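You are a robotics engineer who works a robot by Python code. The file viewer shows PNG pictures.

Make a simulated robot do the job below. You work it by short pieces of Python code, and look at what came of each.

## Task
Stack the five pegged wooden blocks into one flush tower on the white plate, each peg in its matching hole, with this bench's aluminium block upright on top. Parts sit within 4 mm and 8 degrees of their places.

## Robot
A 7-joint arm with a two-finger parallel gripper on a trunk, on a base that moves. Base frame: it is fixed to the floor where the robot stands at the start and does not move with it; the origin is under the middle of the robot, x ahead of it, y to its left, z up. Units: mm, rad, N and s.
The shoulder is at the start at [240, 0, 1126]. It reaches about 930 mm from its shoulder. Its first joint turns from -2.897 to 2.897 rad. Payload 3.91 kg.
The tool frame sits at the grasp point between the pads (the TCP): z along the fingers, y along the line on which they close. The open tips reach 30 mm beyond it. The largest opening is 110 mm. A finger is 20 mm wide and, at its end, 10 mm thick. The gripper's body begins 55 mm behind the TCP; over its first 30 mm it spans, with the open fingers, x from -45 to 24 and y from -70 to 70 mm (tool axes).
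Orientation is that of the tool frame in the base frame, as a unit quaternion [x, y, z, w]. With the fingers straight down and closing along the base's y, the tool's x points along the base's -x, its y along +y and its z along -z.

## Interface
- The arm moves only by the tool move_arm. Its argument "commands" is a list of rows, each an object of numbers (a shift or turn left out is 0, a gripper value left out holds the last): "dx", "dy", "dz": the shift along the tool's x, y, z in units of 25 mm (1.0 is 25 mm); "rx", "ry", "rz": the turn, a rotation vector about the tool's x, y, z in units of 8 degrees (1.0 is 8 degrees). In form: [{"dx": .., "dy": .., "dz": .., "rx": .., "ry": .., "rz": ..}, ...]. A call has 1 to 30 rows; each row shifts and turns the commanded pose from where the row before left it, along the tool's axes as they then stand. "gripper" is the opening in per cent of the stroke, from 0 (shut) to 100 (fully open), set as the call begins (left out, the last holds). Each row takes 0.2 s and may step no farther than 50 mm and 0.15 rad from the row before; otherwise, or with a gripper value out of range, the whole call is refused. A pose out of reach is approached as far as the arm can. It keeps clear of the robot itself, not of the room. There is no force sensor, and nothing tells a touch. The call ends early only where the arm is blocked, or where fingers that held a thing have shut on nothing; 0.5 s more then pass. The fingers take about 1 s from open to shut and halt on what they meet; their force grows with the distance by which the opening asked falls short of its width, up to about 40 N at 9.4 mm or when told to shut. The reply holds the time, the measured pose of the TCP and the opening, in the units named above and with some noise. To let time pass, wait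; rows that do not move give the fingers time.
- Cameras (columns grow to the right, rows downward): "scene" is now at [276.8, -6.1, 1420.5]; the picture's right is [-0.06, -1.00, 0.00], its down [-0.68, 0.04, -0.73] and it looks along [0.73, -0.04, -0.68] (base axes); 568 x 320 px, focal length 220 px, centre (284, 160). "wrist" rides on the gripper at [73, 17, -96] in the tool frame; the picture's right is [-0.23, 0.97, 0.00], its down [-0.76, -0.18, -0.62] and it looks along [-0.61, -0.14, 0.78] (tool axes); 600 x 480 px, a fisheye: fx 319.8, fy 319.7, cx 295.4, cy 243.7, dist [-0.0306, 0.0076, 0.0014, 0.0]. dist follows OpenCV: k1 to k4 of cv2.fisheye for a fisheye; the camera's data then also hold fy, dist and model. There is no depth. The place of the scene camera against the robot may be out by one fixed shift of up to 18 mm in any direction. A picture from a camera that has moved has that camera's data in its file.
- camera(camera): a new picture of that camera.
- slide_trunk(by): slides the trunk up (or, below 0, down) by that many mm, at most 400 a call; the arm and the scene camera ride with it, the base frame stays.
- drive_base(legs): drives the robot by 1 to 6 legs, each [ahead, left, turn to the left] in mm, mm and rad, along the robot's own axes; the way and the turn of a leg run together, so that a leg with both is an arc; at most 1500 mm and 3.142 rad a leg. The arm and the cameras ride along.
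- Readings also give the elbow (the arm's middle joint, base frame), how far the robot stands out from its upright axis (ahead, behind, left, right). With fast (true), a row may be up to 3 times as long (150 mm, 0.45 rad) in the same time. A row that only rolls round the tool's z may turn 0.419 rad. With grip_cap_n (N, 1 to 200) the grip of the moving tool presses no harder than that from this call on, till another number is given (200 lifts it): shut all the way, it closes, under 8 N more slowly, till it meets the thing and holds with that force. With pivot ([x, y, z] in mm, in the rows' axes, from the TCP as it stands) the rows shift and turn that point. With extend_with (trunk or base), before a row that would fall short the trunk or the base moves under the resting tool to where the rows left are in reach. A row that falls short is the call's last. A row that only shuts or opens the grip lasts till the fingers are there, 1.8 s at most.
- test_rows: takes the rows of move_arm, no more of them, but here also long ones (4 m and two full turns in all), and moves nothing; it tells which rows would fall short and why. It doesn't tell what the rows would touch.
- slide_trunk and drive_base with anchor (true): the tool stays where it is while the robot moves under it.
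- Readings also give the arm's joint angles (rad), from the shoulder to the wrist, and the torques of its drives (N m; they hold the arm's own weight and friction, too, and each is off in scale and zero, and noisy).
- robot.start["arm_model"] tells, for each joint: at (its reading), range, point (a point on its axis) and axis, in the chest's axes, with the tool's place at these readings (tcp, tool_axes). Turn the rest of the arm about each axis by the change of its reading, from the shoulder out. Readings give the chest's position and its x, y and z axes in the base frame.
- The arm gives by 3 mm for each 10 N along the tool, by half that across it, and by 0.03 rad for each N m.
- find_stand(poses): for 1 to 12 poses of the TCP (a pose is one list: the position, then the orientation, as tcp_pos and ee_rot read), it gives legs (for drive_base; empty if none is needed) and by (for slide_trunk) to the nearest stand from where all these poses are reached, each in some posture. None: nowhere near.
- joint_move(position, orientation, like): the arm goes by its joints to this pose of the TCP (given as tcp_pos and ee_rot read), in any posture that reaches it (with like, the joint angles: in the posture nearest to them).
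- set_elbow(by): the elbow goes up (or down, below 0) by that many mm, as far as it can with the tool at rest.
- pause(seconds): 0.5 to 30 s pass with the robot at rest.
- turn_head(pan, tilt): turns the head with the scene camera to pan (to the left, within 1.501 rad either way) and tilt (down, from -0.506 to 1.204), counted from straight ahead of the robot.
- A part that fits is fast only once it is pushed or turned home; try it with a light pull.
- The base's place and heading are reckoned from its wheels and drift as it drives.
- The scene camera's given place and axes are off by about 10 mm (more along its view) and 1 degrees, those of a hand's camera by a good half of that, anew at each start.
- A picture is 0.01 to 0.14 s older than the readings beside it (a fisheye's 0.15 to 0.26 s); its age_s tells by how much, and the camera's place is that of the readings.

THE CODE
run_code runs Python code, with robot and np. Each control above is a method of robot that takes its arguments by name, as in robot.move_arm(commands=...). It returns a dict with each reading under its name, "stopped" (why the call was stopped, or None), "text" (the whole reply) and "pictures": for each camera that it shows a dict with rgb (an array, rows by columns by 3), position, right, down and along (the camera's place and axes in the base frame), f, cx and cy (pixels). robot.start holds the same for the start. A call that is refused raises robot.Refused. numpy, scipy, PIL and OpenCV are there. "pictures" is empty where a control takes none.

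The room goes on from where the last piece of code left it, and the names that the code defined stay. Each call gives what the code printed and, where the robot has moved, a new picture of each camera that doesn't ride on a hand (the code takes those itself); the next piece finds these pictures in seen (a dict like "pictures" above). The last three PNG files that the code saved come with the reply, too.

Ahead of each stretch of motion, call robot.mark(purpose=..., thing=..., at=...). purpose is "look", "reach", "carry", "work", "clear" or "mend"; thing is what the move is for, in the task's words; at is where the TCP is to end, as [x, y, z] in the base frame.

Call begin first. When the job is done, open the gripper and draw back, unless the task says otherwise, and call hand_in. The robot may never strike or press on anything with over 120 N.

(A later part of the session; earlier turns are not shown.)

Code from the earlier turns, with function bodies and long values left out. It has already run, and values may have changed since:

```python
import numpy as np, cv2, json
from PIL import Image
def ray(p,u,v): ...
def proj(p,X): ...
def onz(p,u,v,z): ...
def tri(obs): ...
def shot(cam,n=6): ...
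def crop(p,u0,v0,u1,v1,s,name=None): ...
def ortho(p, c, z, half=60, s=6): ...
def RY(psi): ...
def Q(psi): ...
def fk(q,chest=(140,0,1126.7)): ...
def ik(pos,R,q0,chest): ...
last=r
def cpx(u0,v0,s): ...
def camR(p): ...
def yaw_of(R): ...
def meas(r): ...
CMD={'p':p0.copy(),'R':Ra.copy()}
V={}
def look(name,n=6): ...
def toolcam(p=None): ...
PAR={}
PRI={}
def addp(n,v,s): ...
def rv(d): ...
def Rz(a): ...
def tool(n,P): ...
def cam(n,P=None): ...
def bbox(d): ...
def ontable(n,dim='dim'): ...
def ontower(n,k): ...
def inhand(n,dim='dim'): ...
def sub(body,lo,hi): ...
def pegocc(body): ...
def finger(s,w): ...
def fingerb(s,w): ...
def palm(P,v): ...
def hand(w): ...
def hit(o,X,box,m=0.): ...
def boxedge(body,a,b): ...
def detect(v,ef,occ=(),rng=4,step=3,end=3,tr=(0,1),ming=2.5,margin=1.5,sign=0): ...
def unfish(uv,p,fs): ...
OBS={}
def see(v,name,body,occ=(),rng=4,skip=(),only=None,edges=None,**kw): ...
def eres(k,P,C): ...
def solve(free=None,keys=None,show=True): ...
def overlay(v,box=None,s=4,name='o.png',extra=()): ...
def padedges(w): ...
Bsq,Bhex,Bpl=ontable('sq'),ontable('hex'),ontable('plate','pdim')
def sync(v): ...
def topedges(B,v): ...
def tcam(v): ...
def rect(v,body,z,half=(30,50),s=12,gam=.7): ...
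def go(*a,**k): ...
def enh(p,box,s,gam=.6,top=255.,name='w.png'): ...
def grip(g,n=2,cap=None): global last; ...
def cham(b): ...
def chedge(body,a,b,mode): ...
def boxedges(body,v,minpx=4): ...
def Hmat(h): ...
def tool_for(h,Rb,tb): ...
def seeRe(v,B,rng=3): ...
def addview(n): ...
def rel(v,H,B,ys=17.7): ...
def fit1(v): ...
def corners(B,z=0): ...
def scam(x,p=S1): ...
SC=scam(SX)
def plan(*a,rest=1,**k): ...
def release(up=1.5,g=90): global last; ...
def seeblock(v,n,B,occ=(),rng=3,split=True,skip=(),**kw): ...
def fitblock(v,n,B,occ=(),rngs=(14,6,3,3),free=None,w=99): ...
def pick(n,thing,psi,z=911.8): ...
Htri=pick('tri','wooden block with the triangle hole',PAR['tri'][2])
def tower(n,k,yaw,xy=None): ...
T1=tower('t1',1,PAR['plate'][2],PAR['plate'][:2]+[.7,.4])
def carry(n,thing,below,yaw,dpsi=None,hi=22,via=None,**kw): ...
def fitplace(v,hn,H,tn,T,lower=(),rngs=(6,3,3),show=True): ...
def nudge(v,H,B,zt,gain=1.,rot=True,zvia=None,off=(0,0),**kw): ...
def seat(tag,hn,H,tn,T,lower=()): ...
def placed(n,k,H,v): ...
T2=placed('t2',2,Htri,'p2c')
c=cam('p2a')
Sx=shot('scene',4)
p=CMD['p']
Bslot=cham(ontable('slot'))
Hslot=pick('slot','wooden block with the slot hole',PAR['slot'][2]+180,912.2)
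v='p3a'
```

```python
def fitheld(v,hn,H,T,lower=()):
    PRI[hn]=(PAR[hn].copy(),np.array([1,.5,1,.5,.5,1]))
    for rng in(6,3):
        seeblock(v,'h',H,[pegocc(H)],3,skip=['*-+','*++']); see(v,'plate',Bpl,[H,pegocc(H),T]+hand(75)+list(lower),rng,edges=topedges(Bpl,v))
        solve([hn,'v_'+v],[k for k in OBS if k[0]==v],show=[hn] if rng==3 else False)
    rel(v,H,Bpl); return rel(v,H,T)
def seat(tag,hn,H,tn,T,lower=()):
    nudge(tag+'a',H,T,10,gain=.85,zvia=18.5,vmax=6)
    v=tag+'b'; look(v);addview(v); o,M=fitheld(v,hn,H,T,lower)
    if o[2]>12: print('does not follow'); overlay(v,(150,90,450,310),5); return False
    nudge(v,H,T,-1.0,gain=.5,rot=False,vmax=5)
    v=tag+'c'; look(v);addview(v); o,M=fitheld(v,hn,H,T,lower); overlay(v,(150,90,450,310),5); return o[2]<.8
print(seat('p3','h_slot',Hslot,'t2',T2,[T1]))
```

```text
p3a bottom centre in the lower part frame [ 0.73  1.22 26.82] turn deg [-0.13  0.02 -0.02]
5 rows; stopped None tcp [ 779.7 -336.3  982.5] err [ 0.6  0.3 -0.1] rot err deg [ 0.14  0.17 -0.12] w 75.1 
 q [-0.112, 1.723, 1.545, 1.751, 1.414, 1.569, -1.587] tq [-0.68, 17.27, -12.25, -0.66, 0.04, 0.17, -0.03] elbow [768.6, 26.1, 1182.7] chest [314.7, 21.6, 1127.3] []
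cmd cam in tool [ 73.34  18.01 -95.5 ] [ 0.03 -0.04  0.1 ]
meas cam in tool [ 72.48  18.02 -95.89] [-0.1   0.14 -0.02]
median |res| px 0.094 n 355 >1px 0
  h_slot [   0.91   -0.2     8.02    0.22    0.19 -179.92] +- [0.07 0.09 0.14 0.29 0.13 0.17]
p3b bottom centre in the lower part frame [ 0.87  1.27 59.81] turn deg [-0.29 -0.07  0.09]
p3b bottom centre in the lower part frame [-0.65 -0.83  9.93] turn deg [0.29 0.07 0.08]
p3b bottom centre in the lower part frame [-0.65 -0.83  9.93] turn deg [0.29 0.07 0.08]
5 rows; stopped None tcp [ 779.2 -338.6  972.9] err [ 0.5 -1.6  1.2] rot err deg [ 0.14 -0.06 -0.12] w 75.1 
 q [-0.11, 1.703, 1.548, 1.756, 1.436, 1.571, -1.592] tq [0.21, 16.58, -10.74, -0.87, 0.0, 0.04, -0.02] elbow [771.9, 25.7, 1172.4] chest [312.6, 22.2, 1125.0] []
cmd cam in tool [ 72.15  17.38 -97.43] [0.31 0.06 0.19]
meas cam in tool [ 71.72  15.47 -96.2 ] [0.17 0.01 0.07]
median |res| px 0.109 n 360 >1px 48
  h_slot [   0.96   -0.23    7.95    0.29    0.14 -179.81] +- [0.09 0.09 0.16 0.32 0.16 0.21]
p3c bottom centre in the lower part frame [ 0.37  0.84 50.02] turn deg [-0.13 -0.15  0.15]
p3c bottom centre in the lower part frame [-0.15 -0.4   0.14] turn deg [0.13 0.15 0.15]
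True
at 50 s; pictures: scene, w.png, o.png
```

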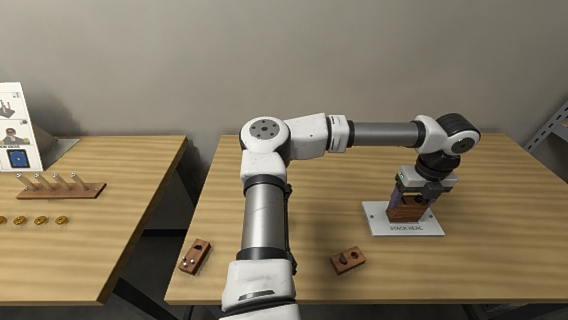

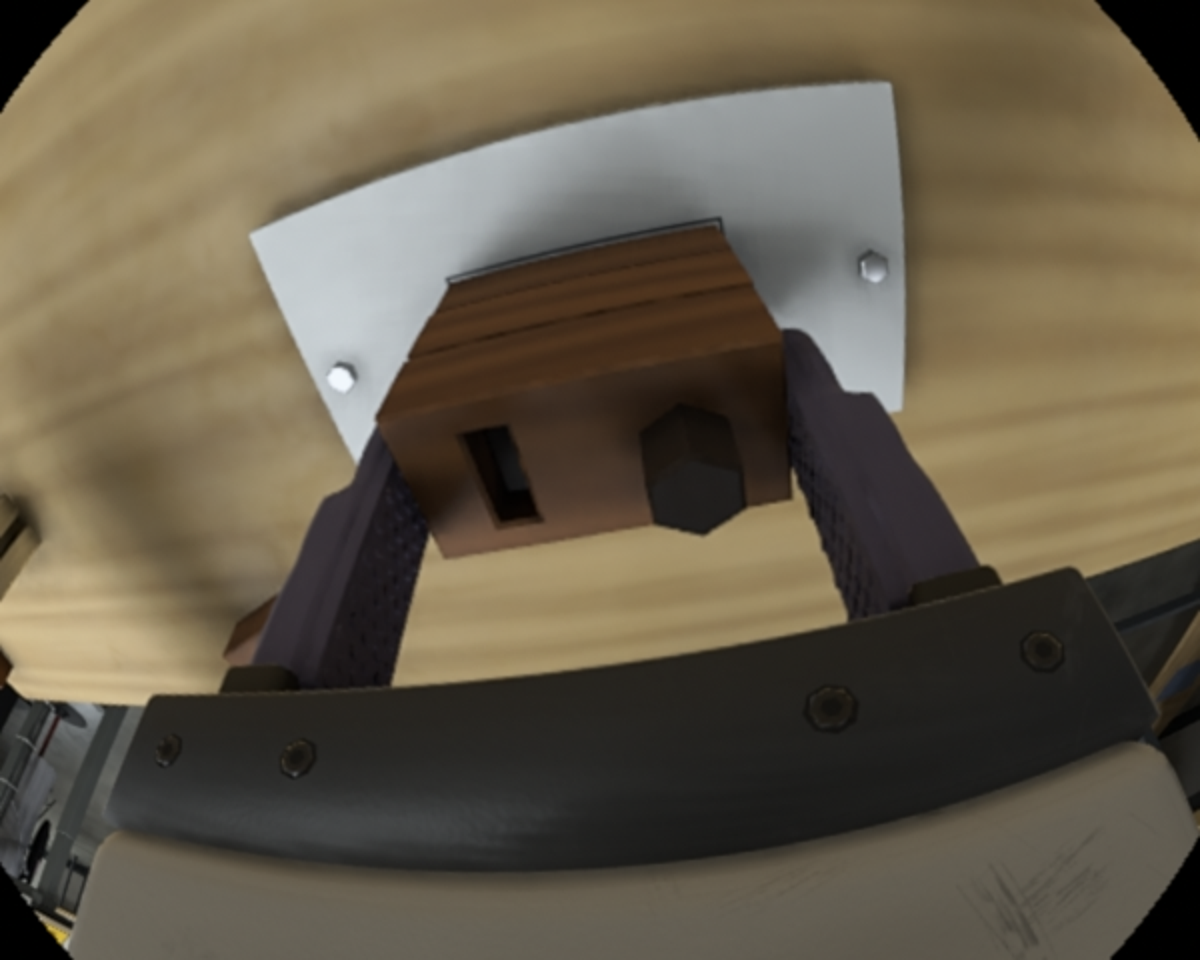

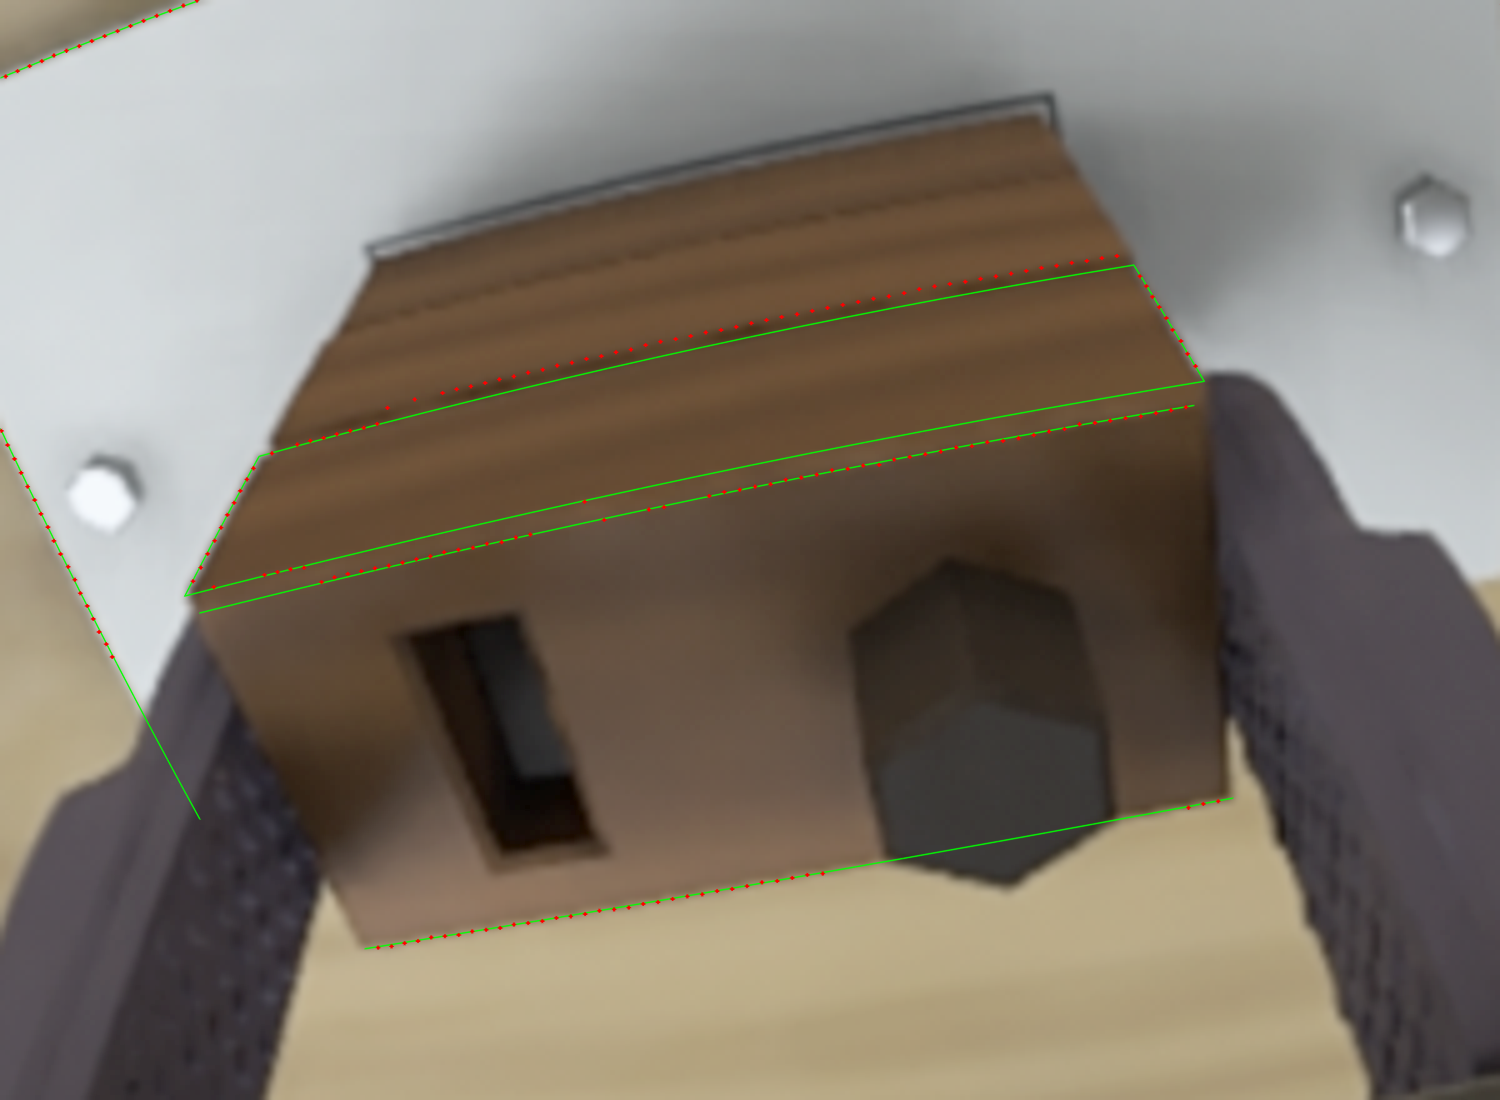

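```python
T3=placed('t3',3,Hslot,'p3c'); print(PAR['t3'])
robot.mark(purpose='clear',thing='wooden block with the slot hole',at=list((CMD['p']+[0,0,60]).round(1)))
release(1)
robot.mark(purpose='reach',thing='wooden block with the hexagon hole',at=[670,-155,912])
p=CMD['p']
go([p+[0,0,85],[673,-160,1025],[670.5,-154.7,960]],psi=199.1,turn=(.2,.85),vmax=45)
v='hex_pre'; look(v);addview(v)
fitblock(v,'hex',Bhex,rngs=(8,4,3,3)); overlay(v,None,6)
```

```text
[ 779.24350709 -336.96797638   -3.19355593]
release None 98.7 [778.6, -336.8, 971.7] 50.8
10 rows; stopped None tcp [ 669.  -154.3  959.8] err [-1.5  0.4 -0.2] rot err deg [-0.26  0.19  0.01] w 98.7 
 q [-0.637, 1.717, 1.492, 2.443, 1.415, 1.506, -2.143] tq [0.15, 12.83, -10.88, -0.99, 0.04, -0.04, -0.01] elbow [720.5, 204.6, 1183.3] chest [313.6, 20.5, 1126.2] []
cmd cam in tool [ 71.86  15.89 -95.6 ] [-0.11 -0.16 -0.16]
meas cam in tool [ 72.7   17.09 -96.08] [ 0.08  0.1  -0.14]
median |res| px 0.087 n 169 >1px 14
  hex [ 667.95 -154.89  199.27] +- [1.01 1.01 0.17]
  v_hex_pre [ 0.    0.    2.7   0.03 -0.02  0.  ] +- [1.   1.   0.18 0.12 0.11 0.12]
at 53 s; pictures: scene, w.png, o.png
```

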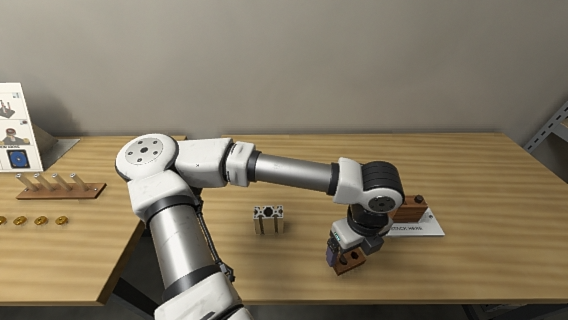

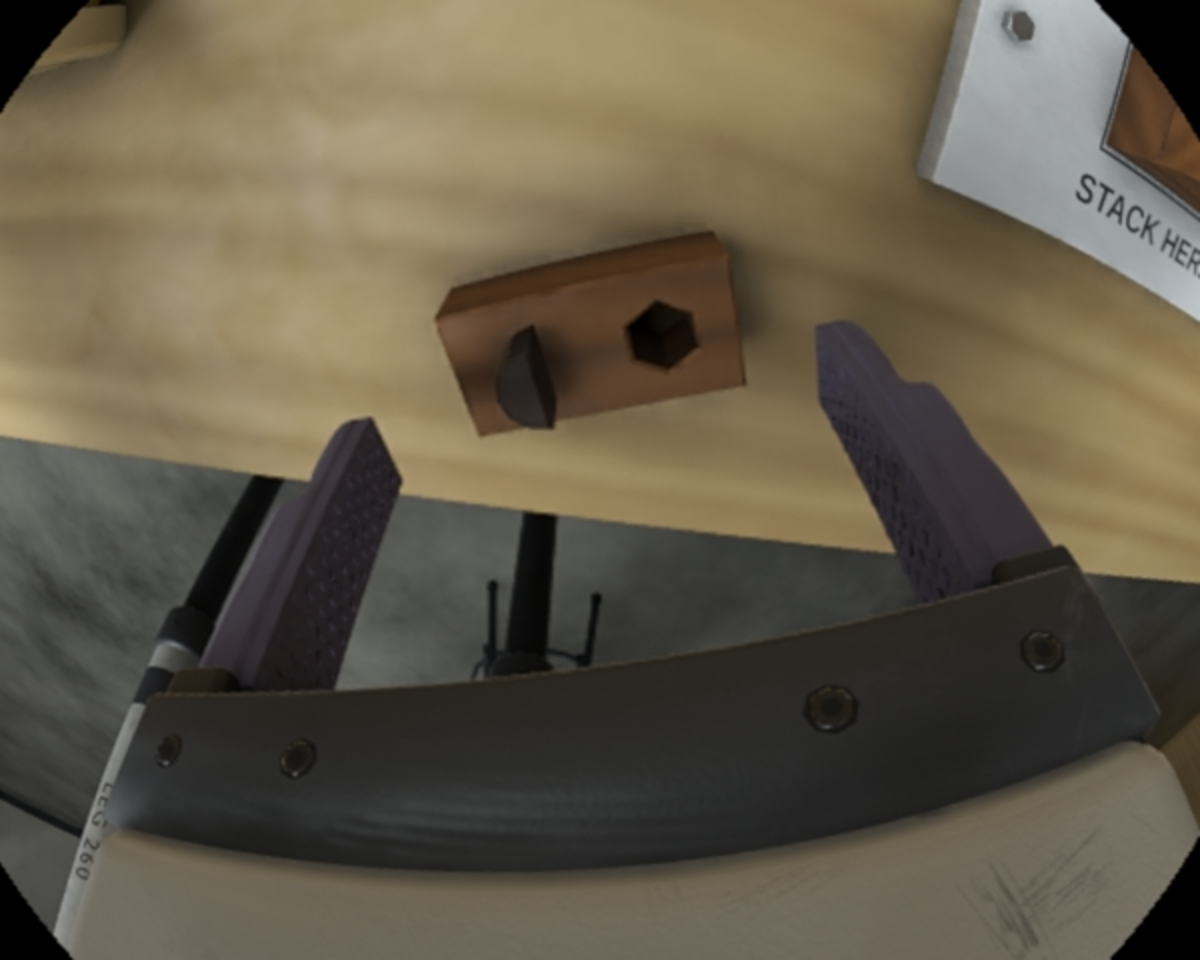

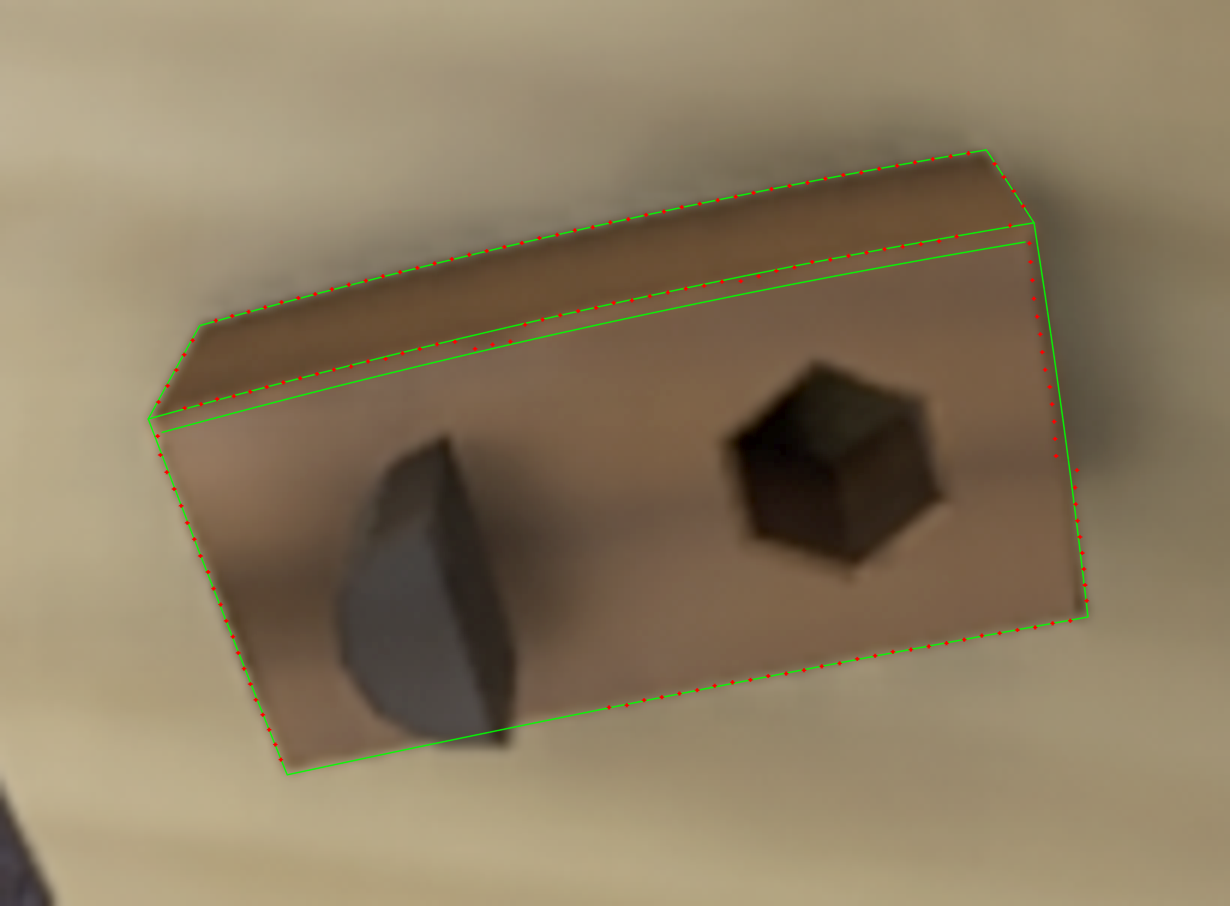

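```python
PAR['hex'][0]=669.2
def carry(n,thing,below,yaw,dpsi=None,hi=22,via=None,z1=None,**kw):
    Rb,tb,_,_=below(PAR,'w1'); R,t=tool_for(PAR['h_'+n],Rz(yaw),tb+[0,0,25]); p=CMD['p']
    robot.mark(purpose='carry',thing=thing,at=list(t.round(1))); zh=t[2]+26+hi
    u=(t-p)[:2]; u/=np.linalg.norm(u)
    return go([np.r_[p[:2],z1 or zh-15]]+(via or [])+[np.r_[t[:2]-4*u,zh+8],t+[0,0,26]],Rb=R,dpsi=dpsi,**{**dict(turn=(.06,.9),vmax=38,rest=2),**kw})
Hhex=pick('hex','wooden block with the hexagon hole',PAR['hex'][2],912.2)
assert 73<last['width']<76 and 5.5<PAR['h_hex'][2]<10.5
Image.fromarray(rect('hex_grip',Hhex,0,(25,50),gam=.6)).save('r.png')
carry('hex','wooden block with the hexagon hole',T3,PAR['plate'][2]+180)
v='p4a'; look(v);addview(v); fitplace(v,'h_hex',Hhex,'t3',T3,[T1,T2]); overlay(v,(150,90,450,310),5)
```

```text
4 rows; stopped None tcp [ 668.6 -153.8  912.2] err [-0.6  1.1  0. ] rot err deg [-0.25  0.07 -0.16] w 98.7 
 q [-0.623, 1.672, 1.639, 2.452, 1.557, 1.447, -2.162] tq [0.19, 12.9, -10.73, -0.25, 0.13, -0.08, -0.05] elbow [725.8, 202.2, 1161.1] chest [313.6, 20.5, 1126.1] []
grip None 74.6 [668.6, -153.8, 912.4] [0.34, 12.88, -10.39, -0.28, 0.11, -0.06, -0.01] 55.4
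cmd cam in tool [ 72.7   15.99 -96.3 ] [-0.11 -0.21  0.07]
meas cam in tool [ 72.69  17.37 -96.23] [ 0.1  -0.06 -0.09]
median |res| px 0.106 n 196 >1px 12
  h_hex [-0.08 -0.12  9.21 -0.15  0.15  0.02] +- [0.06 0.06 0.09 0.22 0.12 0.13]
13 rows; stopped None tcp [ 779.2 -336.8 1024. ] err [-0.1  0.3 -1.6] rot err deg [ 0.03 -0.04  0.05] w 74.6 
 q [-0.115, 1.772, 1.482, 1.728, 1.356, 1.623, -1.573] tq [-0.14, 18.08, -13.46, -1.07, 0.07, -0.05, -0.07] elbow [767.7, 25.5, 1202.0] chest [313.6, 20.5, 1126.6] []
cmd cam in tool [ 71.66  14.37 -94.79] [ 0.01 -0.02  0.03]
meas cam in tool [ 71.87  14.65 -96.31] [-0.02 -0.06  0.08]
median |res| px 0.089 n 381 >1px 0
  h_hex [-0.12 -0.22  9.3  -0.03  0.22  0.06] +- [0.07 0.08 0.13 0.23 0.13 0.14]
  t3 [ 778.97 -336.82   -3.38] +- [0.17 0.21 0.17]
  v_p4a [ 1.32 -1.09 -0.24 -0.04 -0.03 -0.03] +- [0.26 0.32 0.14 0.1  0.1  0.07]
p4a bottom centre in the lower part frame [ 0.42  2.4  99.06] turn deg [-0.15 -0.08 -0.02]
p4a bottom centre in the lower part frame [ 0.39  1.37 24.25] turn deg [-0.15 -0.08  0.02]
at 58 s; pictures: scene, r.png, w.png, o.png
```

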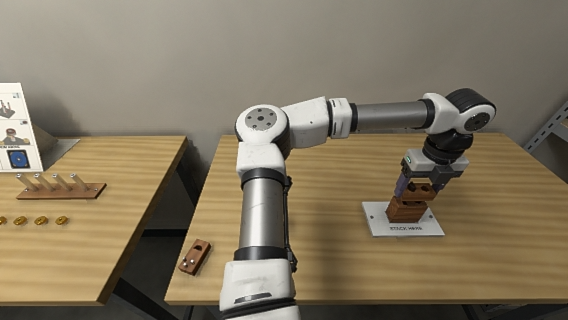

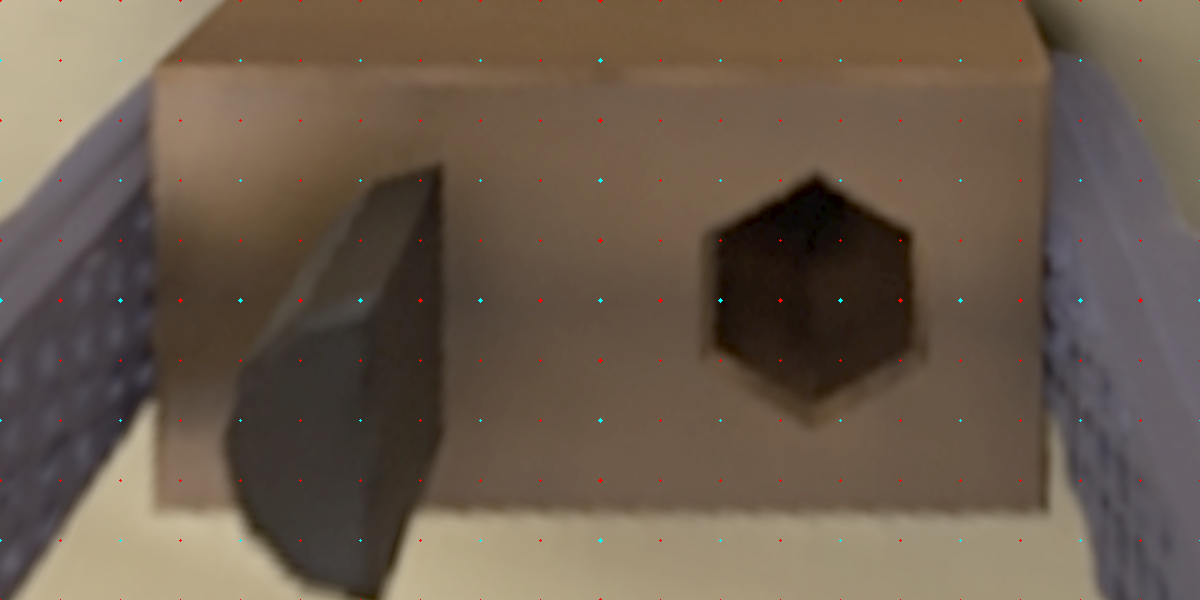

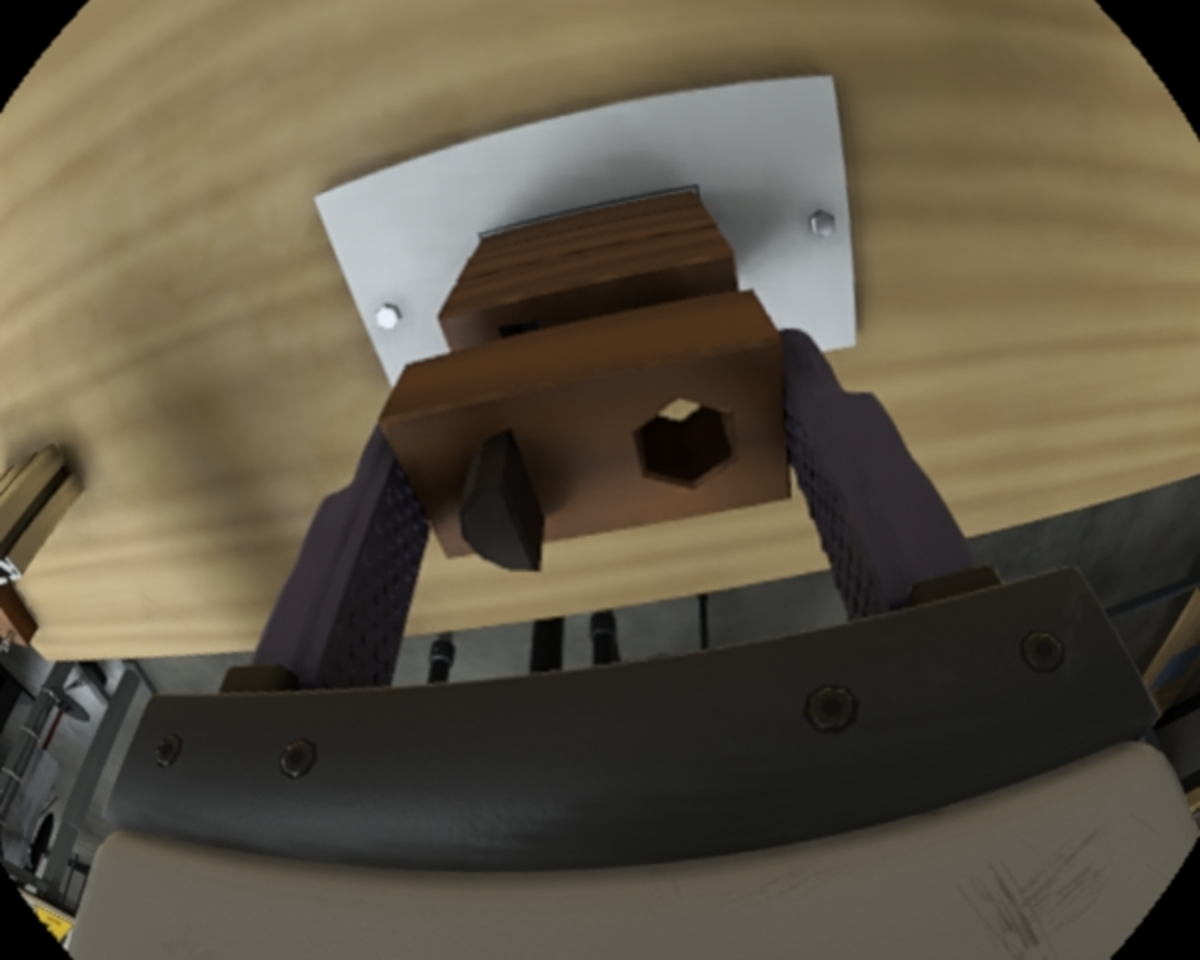

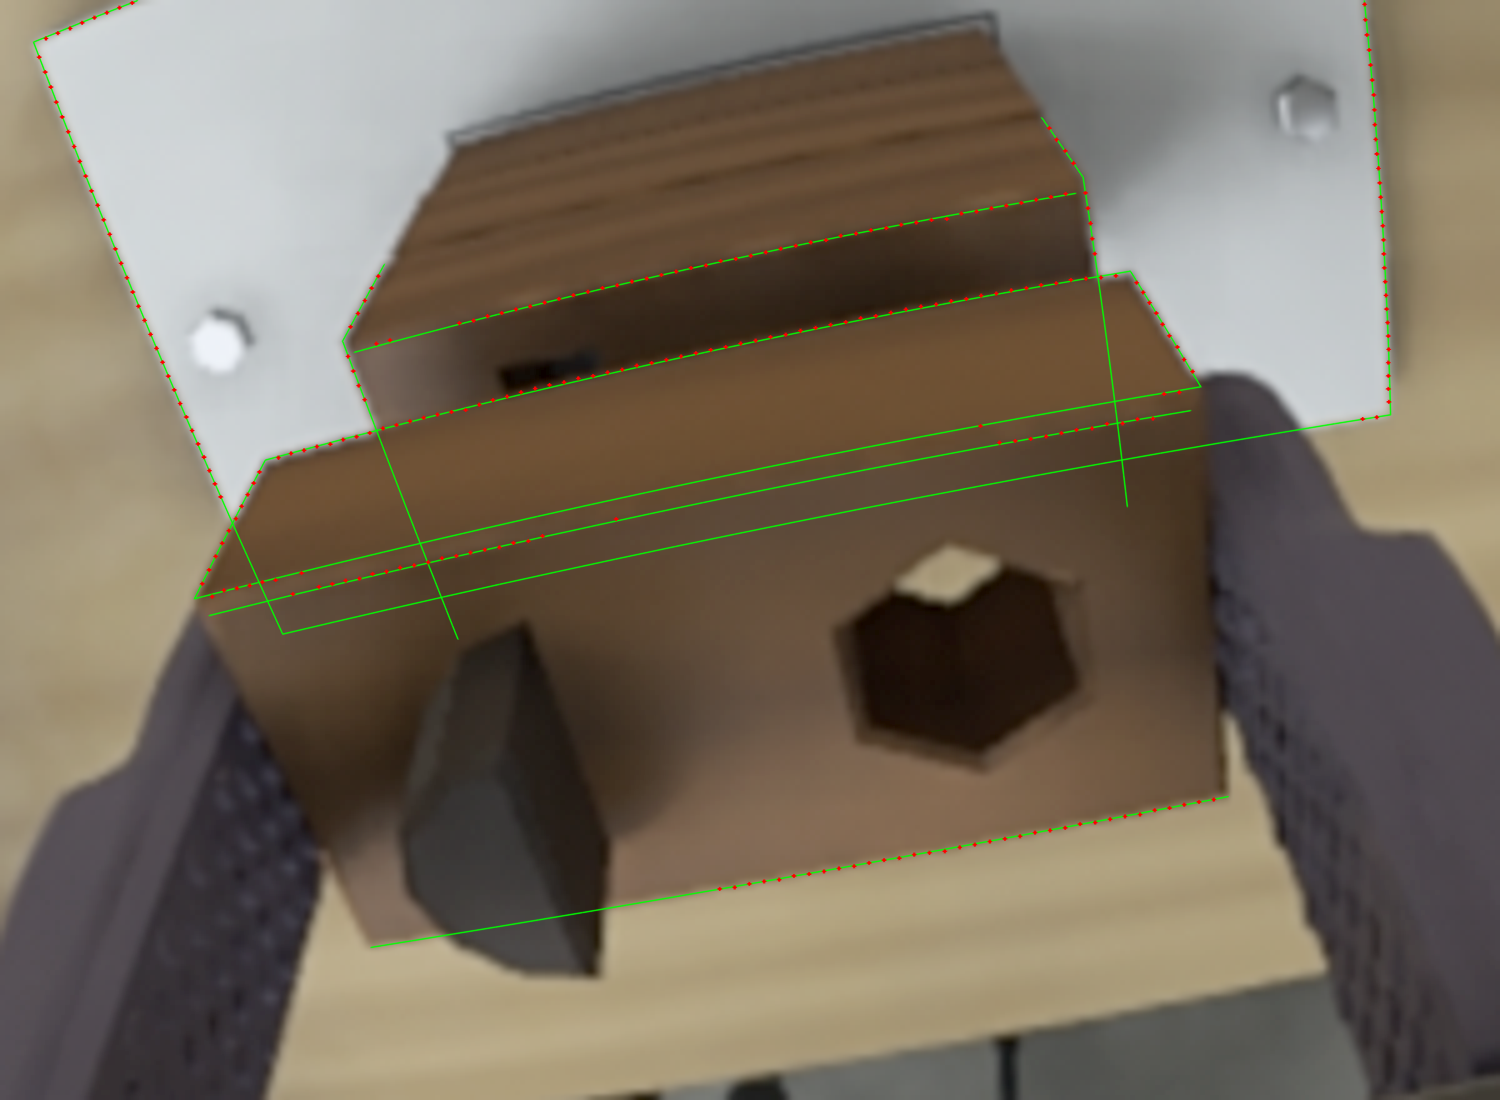

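```python
def seat(tag,hn,H,tn,T,lower=(),gain=.9):
    nudge(tag+'a',H,T,10,gain=gain,zvia=18.5,vmax=6)
    v=tag+'b'; look(v);addview(v); o,M=fitheld(v,hn,H,T,lower)
    if o[2]>12: print('does not follow'); overlay(v,(150,90,450,310),5); return False
    nudge(v,H,T,-1.0,gain=.5,rot=False,vmax=5)
    v=tag+'c'; look(v);addview(v); o,M=fitheld(v,hn,H,T,lower); overlay(v,(150,90,450,310),5); return o[2]<.8
print(seat('p4','h_hex',Hhex,'t3',T3,[T1,T2],1.0))
```

```text
p4a bottom centre in the lower part frame [ 0.39  1.37 24.25] turn deg [-0.15 -0.08  0.02]
5 rows; stopped None tcp [ 778.8 -335.8 1010.3] err [-0.1  2.7 -1. ] rot err deg [-0.12 -0.11  0.07] w 74.6 
 q [-0.112, 1.756, 1.503, 1.737, 1.375, 1.602, -1.578] tq [0.58, 17.5, -13.35, -1.49, 0.11, -0.04, 0.01] elbow [769.8, 26.6, 1196.3] chest [313.6, 20.4, 1126.6] []
cmd cam in tool [ 71.88  14.34 -94.07] [-0.13  0.03 -0.06]
meas cam in tool [ 72.33  17.32 -94.91] [-0.01 -0.09  0.01]
median |res| px 0.097 n 332 >1px 0
  h_hex [-0.13 -0.25  9.34  0.13  0.32  0.12] +- [0.07 0.09 0.13 0.29 0.14 0.17]
p4b bottom centre in the lower part frame [ 0.12  1.26 86.45] turn deg [-0.3  -0.13  0.07]
p4b bottom centre in the lower part frame [ 0.09  0.23 11.63] turn deg [-0.3  -0.13  0.11]
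p4b bottom centre in the lower part frame [ 0.09  0.23 11.63] turn deg [-0.3  -0.13  0.11]
5 rows; stopped None tcp [ 779.3 -337.3 1000.5] err [0.4 1.3 1.8] rot err deg [-0.01 -0.12  0.07] w 74.6 
 q [-0.11, 1.744, 1.52, 1.74, 1.389, 1.59, -1.581] tq [0.43, 16.11, -10.42, -1.02, 0.04, -0.06, -0.04] elbow [768.3, 22.0, 1190.3] chest [313.4, 20.6, 1126.7] []
cmd cam in tool [ 72.17  15.22 -97.5 ] [-0.1   0.05 -0.11]
meas cam in tool [ 72.    16.65 -95.54] [-0.09 -0.07 -0.04]
median |res| px 0.111 n 322 >1px 37
  h_hex [-0.07 -0.28  9.26  0.28  0.26  0.34] +- [0.09 0.09 0.14 0.32 0.17 0.21]
p4c bottom centre in the lower part frame [ 0.27  0.5  74.89] turn deg [-0.39 -0.1   0.32]
p4c bottom centre in the lower part frame [ 0.24 -0.54  0.07] turn deg [-0.39 -0.1   0.36]
True
at 60 s; pictures: scene, w.png, o.png
```

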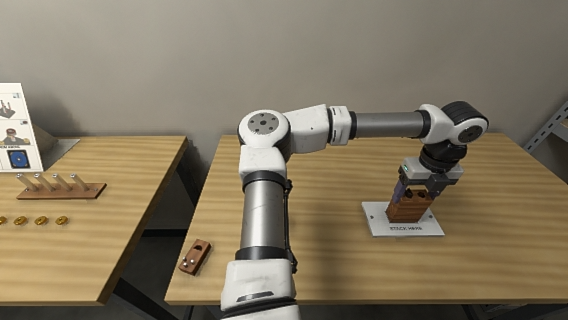

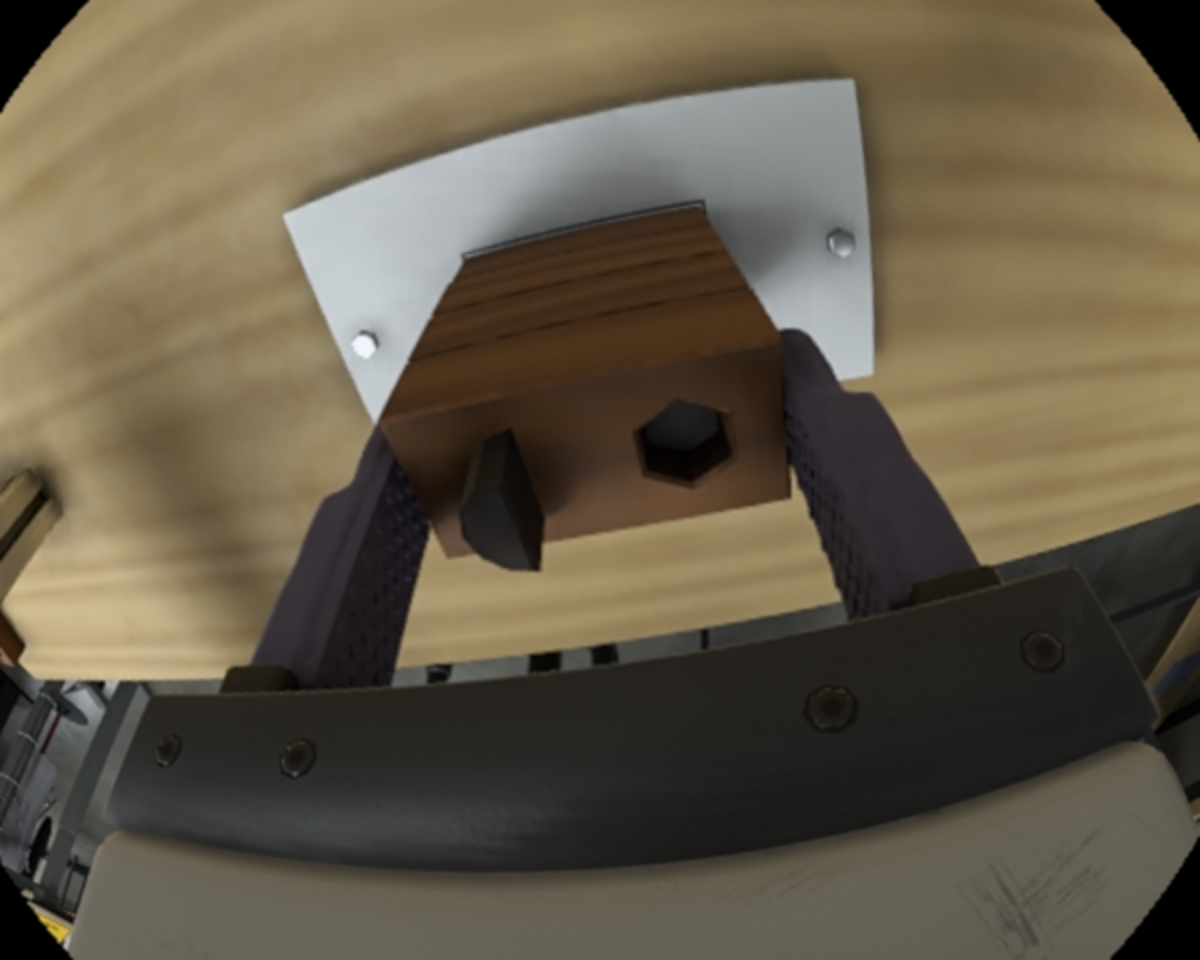

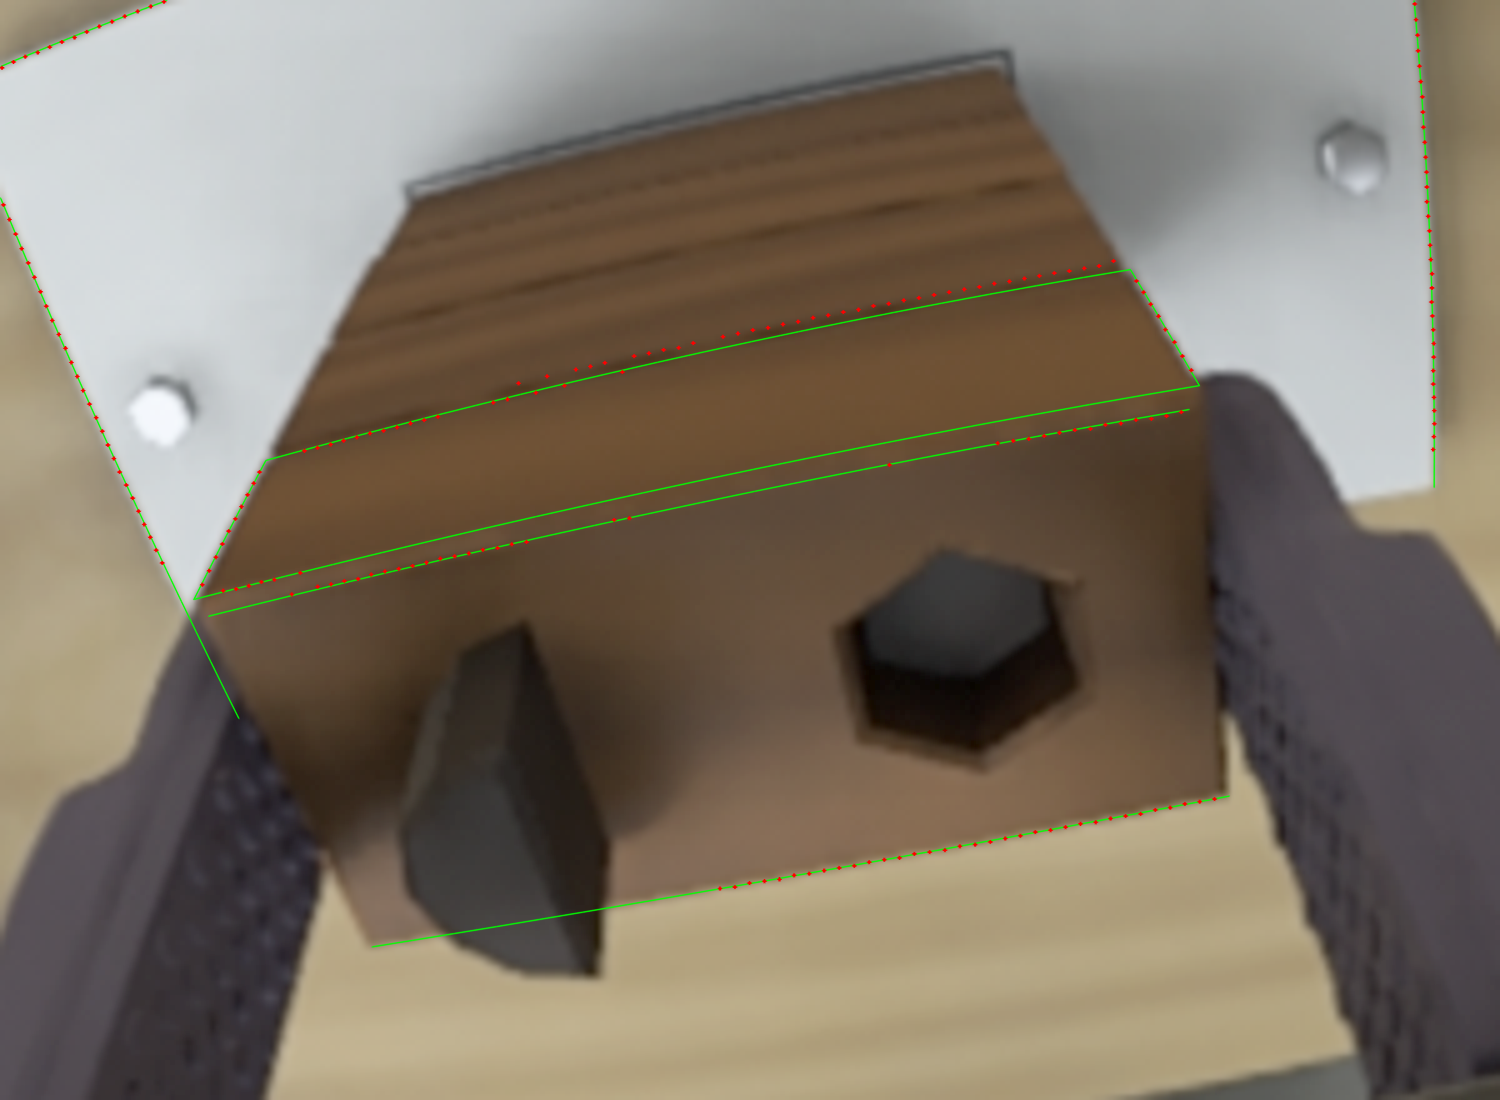

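```python
T4=placed('t4',4,Hhex,'p4c'); print(PAR['t4'])
c=cpx(245,135,8); cw=cpx(470,100,7); C1=cam('w1')
print(tri([(SC,*c(64,663)),(C1,*cw(513,760))]), tri([(SC,*c(72,566)),(C1,*cw(475,917))]))
print('foot',onz(SC,*c(85,795),878.7),onz(SC,*c(306,790),878.7),onz(C1,*cw(316,566),878.7),onz(C1,*cw(38,602),878.7))
for z in(955,960,965):
    X=np.array([onz(SC,*c(*p),z) for p in[(72,566),(304,561),(307,659),(64,663)]]); print(X.mean(0).round(1),[(float(round(np.linalg.norm(X[i]-X[i-1]),1)),float(round(np.degrees(np.arctan2(*(X[i]-X[i-1])[1::-1])),1))) for i in range(4)])
p=CMD['p']; go([p+[0,0,88],[707,208,1040],[706.2,216.3,962]],psi=69,turn=(.1,.9),vmax=45,test=True)
```

```text
[ 779.14637756 -337.19431758  176.97442262]
(array([762.03568367,  68.89797086, 956.47392285]), [array([-0.1,  0.9]), array([0. , 1.7])]) (array([797.97603389,  67.78507279, 957.76968323]), [array([-0.1,  0.8]), array([-0. ,  1.6])])
foot [763.21902518  70.8035797  878.7       ] [759.42169738  -4.82892226 878.7       ] [760.95980325  69.36300398 878.7       ] [759.10094631  -3.69132811 878.7       ]
[782.1  30.3 955. ] [(37.0, -1.6), (76.6, -93.0), (37.4, 178.2), (76.4, 86.7)]
[778.6  29.9 960. ] [(36.6, -1.6), (75.8, -93.0), (37.0, 178.2), (75.6, 86.7)]
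[775.1  29.6 965. ] [(36.2, -1.6), (75.0, -93.0), (36.6, 178.2), (74.8, 86.7)]
21 rows; every row is in reach
at 60 s; pictures: scene
```

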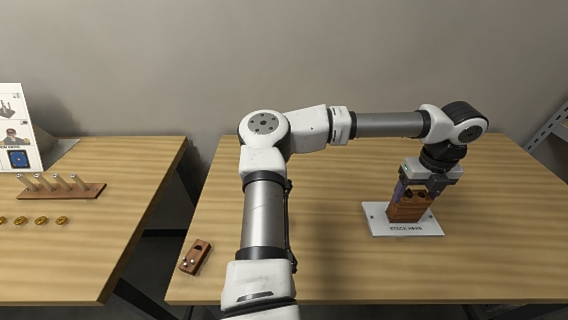

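```python
robot.mark(purpose='clear',thing='wooden block with the hexagon hole',at=list((CMD['p']+[0,0,60]).round(1)))
release(1.2)
robot.mark(purpose='reach',thing='wooden block with the half-round hole',at=[706,216,912])
p=CMD['p']; go([p+[0,0,88],[707,208,1040],[706.2,216.3,962]],psi=69,turn=(.1,.9),vmax=45,rest=2)
v='top_pre'; look(v);addview(v)
addp('top',[706.2,216.3,-111],20); Btop=cham(ontable('top'))
fitblock(v,'top',Btop); overlay(v,None,6)
```

```text
release None 99.1 [779.7, -337.3, 997.7] 61.1
22 rows; stopped None tcp [706.6 218.1 961. ] err [ 0.4  1.8 -1. ] rot err deg [ 0.22 -0.12  0.06] w 99.1 
 q [-1.758, 1.627, 1.473, 2.316, 1.466, 1.604, 1.368] tq [0.47, 13.34, -11.32, -0.52, 0.13, -0.07, -0.03] elbow [380.5, 379.8, 1149.7] chest [313.6, 20.4, 1125.7] []
cmd cam in tool [ 71.79  19.04 -93.7 ] [-0.03 -0.14 -0.12]
meas cam in tool [ 73.17  18.79 -95.04] [-0.06  0.12 -0.06]
median |res| px 0.102 n 175 >1px 1
  top [ 701.61  217.41 -111.33] +- [1.01 1.01 0.16]
  v_top_pre [ 0.01 -0.    1.55 -0.   -0.01  0.  ] +- [1.   1.   0.16 0.11 0.11 0.12]
at 66 s; pictures: scene, w.png, o.png
```

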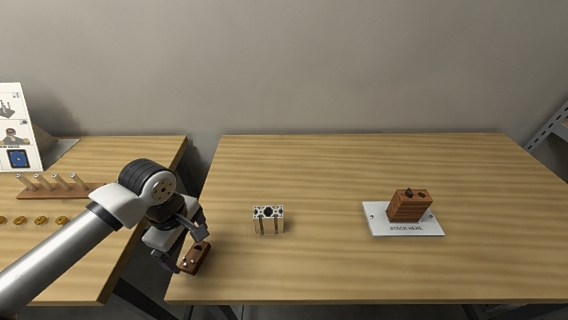

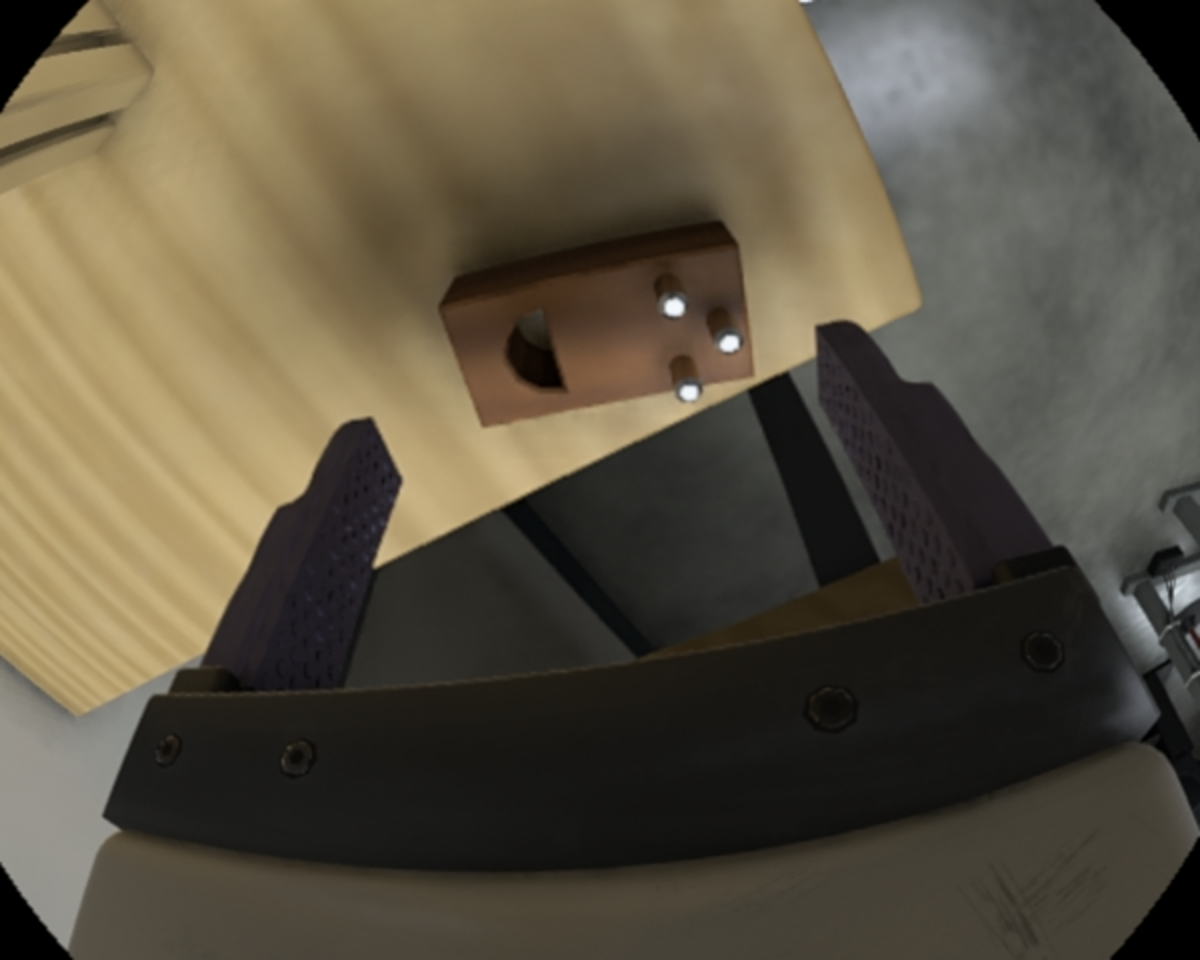

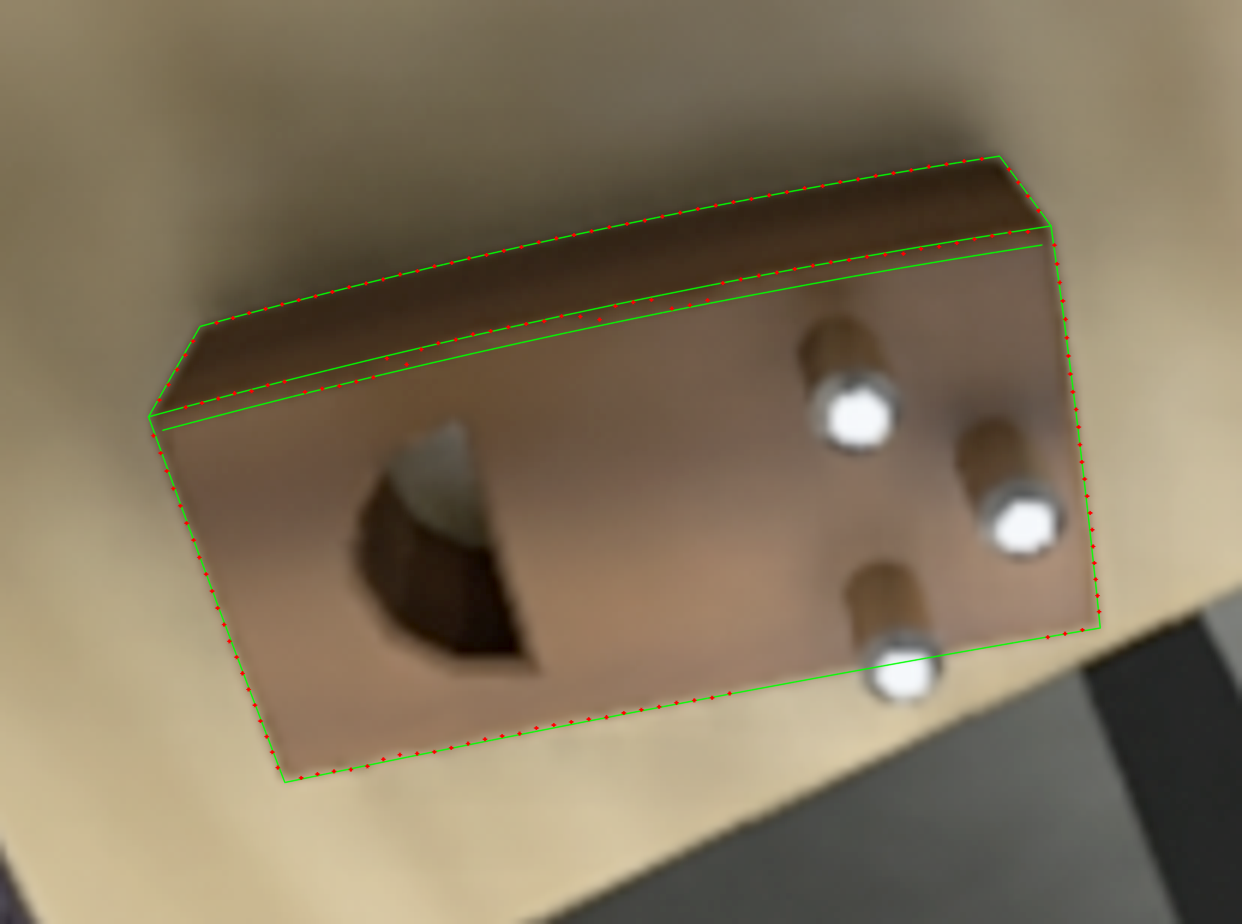

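```python
PAR['top'][:2]+=[1,-.8]
Htop=pick('top','wooden block with the half-round hole',PAR['top'][2]+180,912.0)
assert 73<last['width']<76 and 5.5<PAR['h_top'][2]<10.5
Image.fromarray(np.vstack([rect('top_grip',Htop,0,(25,50),gam=.6),rect('top_grip',Htop,16,(25,50),gam=.6)])).save('r.png')
carry('top','wooden block with the half-round hole',T4,PAR['plate'][2])
v='p5a'; look(v);addview(v); fitplace(v,'h_top',Htop,'t4',T4,[T1,T2,T3]); overlay(v,(150,70,450,310),5)
```

```text
4 rows; stopped None tcp [703.2 218.2 912.9] err [0.6 1.6 0.9] rot err deg [ 0.32 -0.06 -0.02] w 99.1 
 q [-1.761, 1.576, 1.6, 2.33, 1.592, 1.546, 1.374] tq [0.27, 13.73, -11.63, 0.1, 0.09, -0.12, -0.05] elbow [379.2, 381.0, 1128.4] chest [313.5, 20.5, 1125.7] []
grip None 74.7 [703.3, 218.1, 913.2] [0.11, 13.51, -11.16, -0.03, 0.05, -0.02, -0.01] 67.9
cmd cam in tool [ 71.76  16.86 -96.  ] [ 0.12 -0.26 -0.01]
meas cam in tool [ 72.83  16.78 -95.27] [ 0.03  0.09 -0.03]
median |res| px 0.123 n 216 >1px 18
  h_top [  -0.16   -0.13    9.12    0.07    0.42 -180.21] +- [0.06 0.07 0.11 0.22 0.12 0.13]
23 rows; stopped None tcp [ 778.8 -336.6 1050.6] err [-0.6  0.8  0.2] rot err deg [ 0.14 -0.19 -0.07] w 74.7 
 q [-0.112, 1.887, 1.522, 1.7, 1.248, 1.581, -1.545] tq [-0.23, 17.47, -13.19, -1.87, 0.01, -0.09, 0.05] elbow [756.5, 20.1, 1239.5] chest [314.4, 21.2, 1127.6] []
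cmd cam in tool [ 71.87  16.59 -94.14] [ 0.15  0.22 -0.03]
meas cam in tool [ 72.8   16.97 -93.77] [-0.01  0.03 -0.1 ]
median |res| px 0.08 n 383 >1px 3
  h_top [  -0.17   -0.2     9.14    0.12    0.56 -180.01] +- [0.07 0.08 0.13 0.23 0.12 0.15]
  t4 [ 778.91 -337.26  176.73] +- [0.21 0.24 0.15]
  v_p5a [ 0.59  0.31  1.27  0.01 -0.   -0.07] +- [0.31 0.36 0.15 0.1  0.1  0.07]
p5a bottom centre in the lower part frame [  0.29   1.56 124.67] turn deg [ 0.1  -0.36  0.16]
p5a bottom centre in the lower part frame [-0.3  -0.97 24.91] turn deg [-0.1   0.36  0.08]
at 73 s; pictures: scene, r.png, w.png, o.png
```

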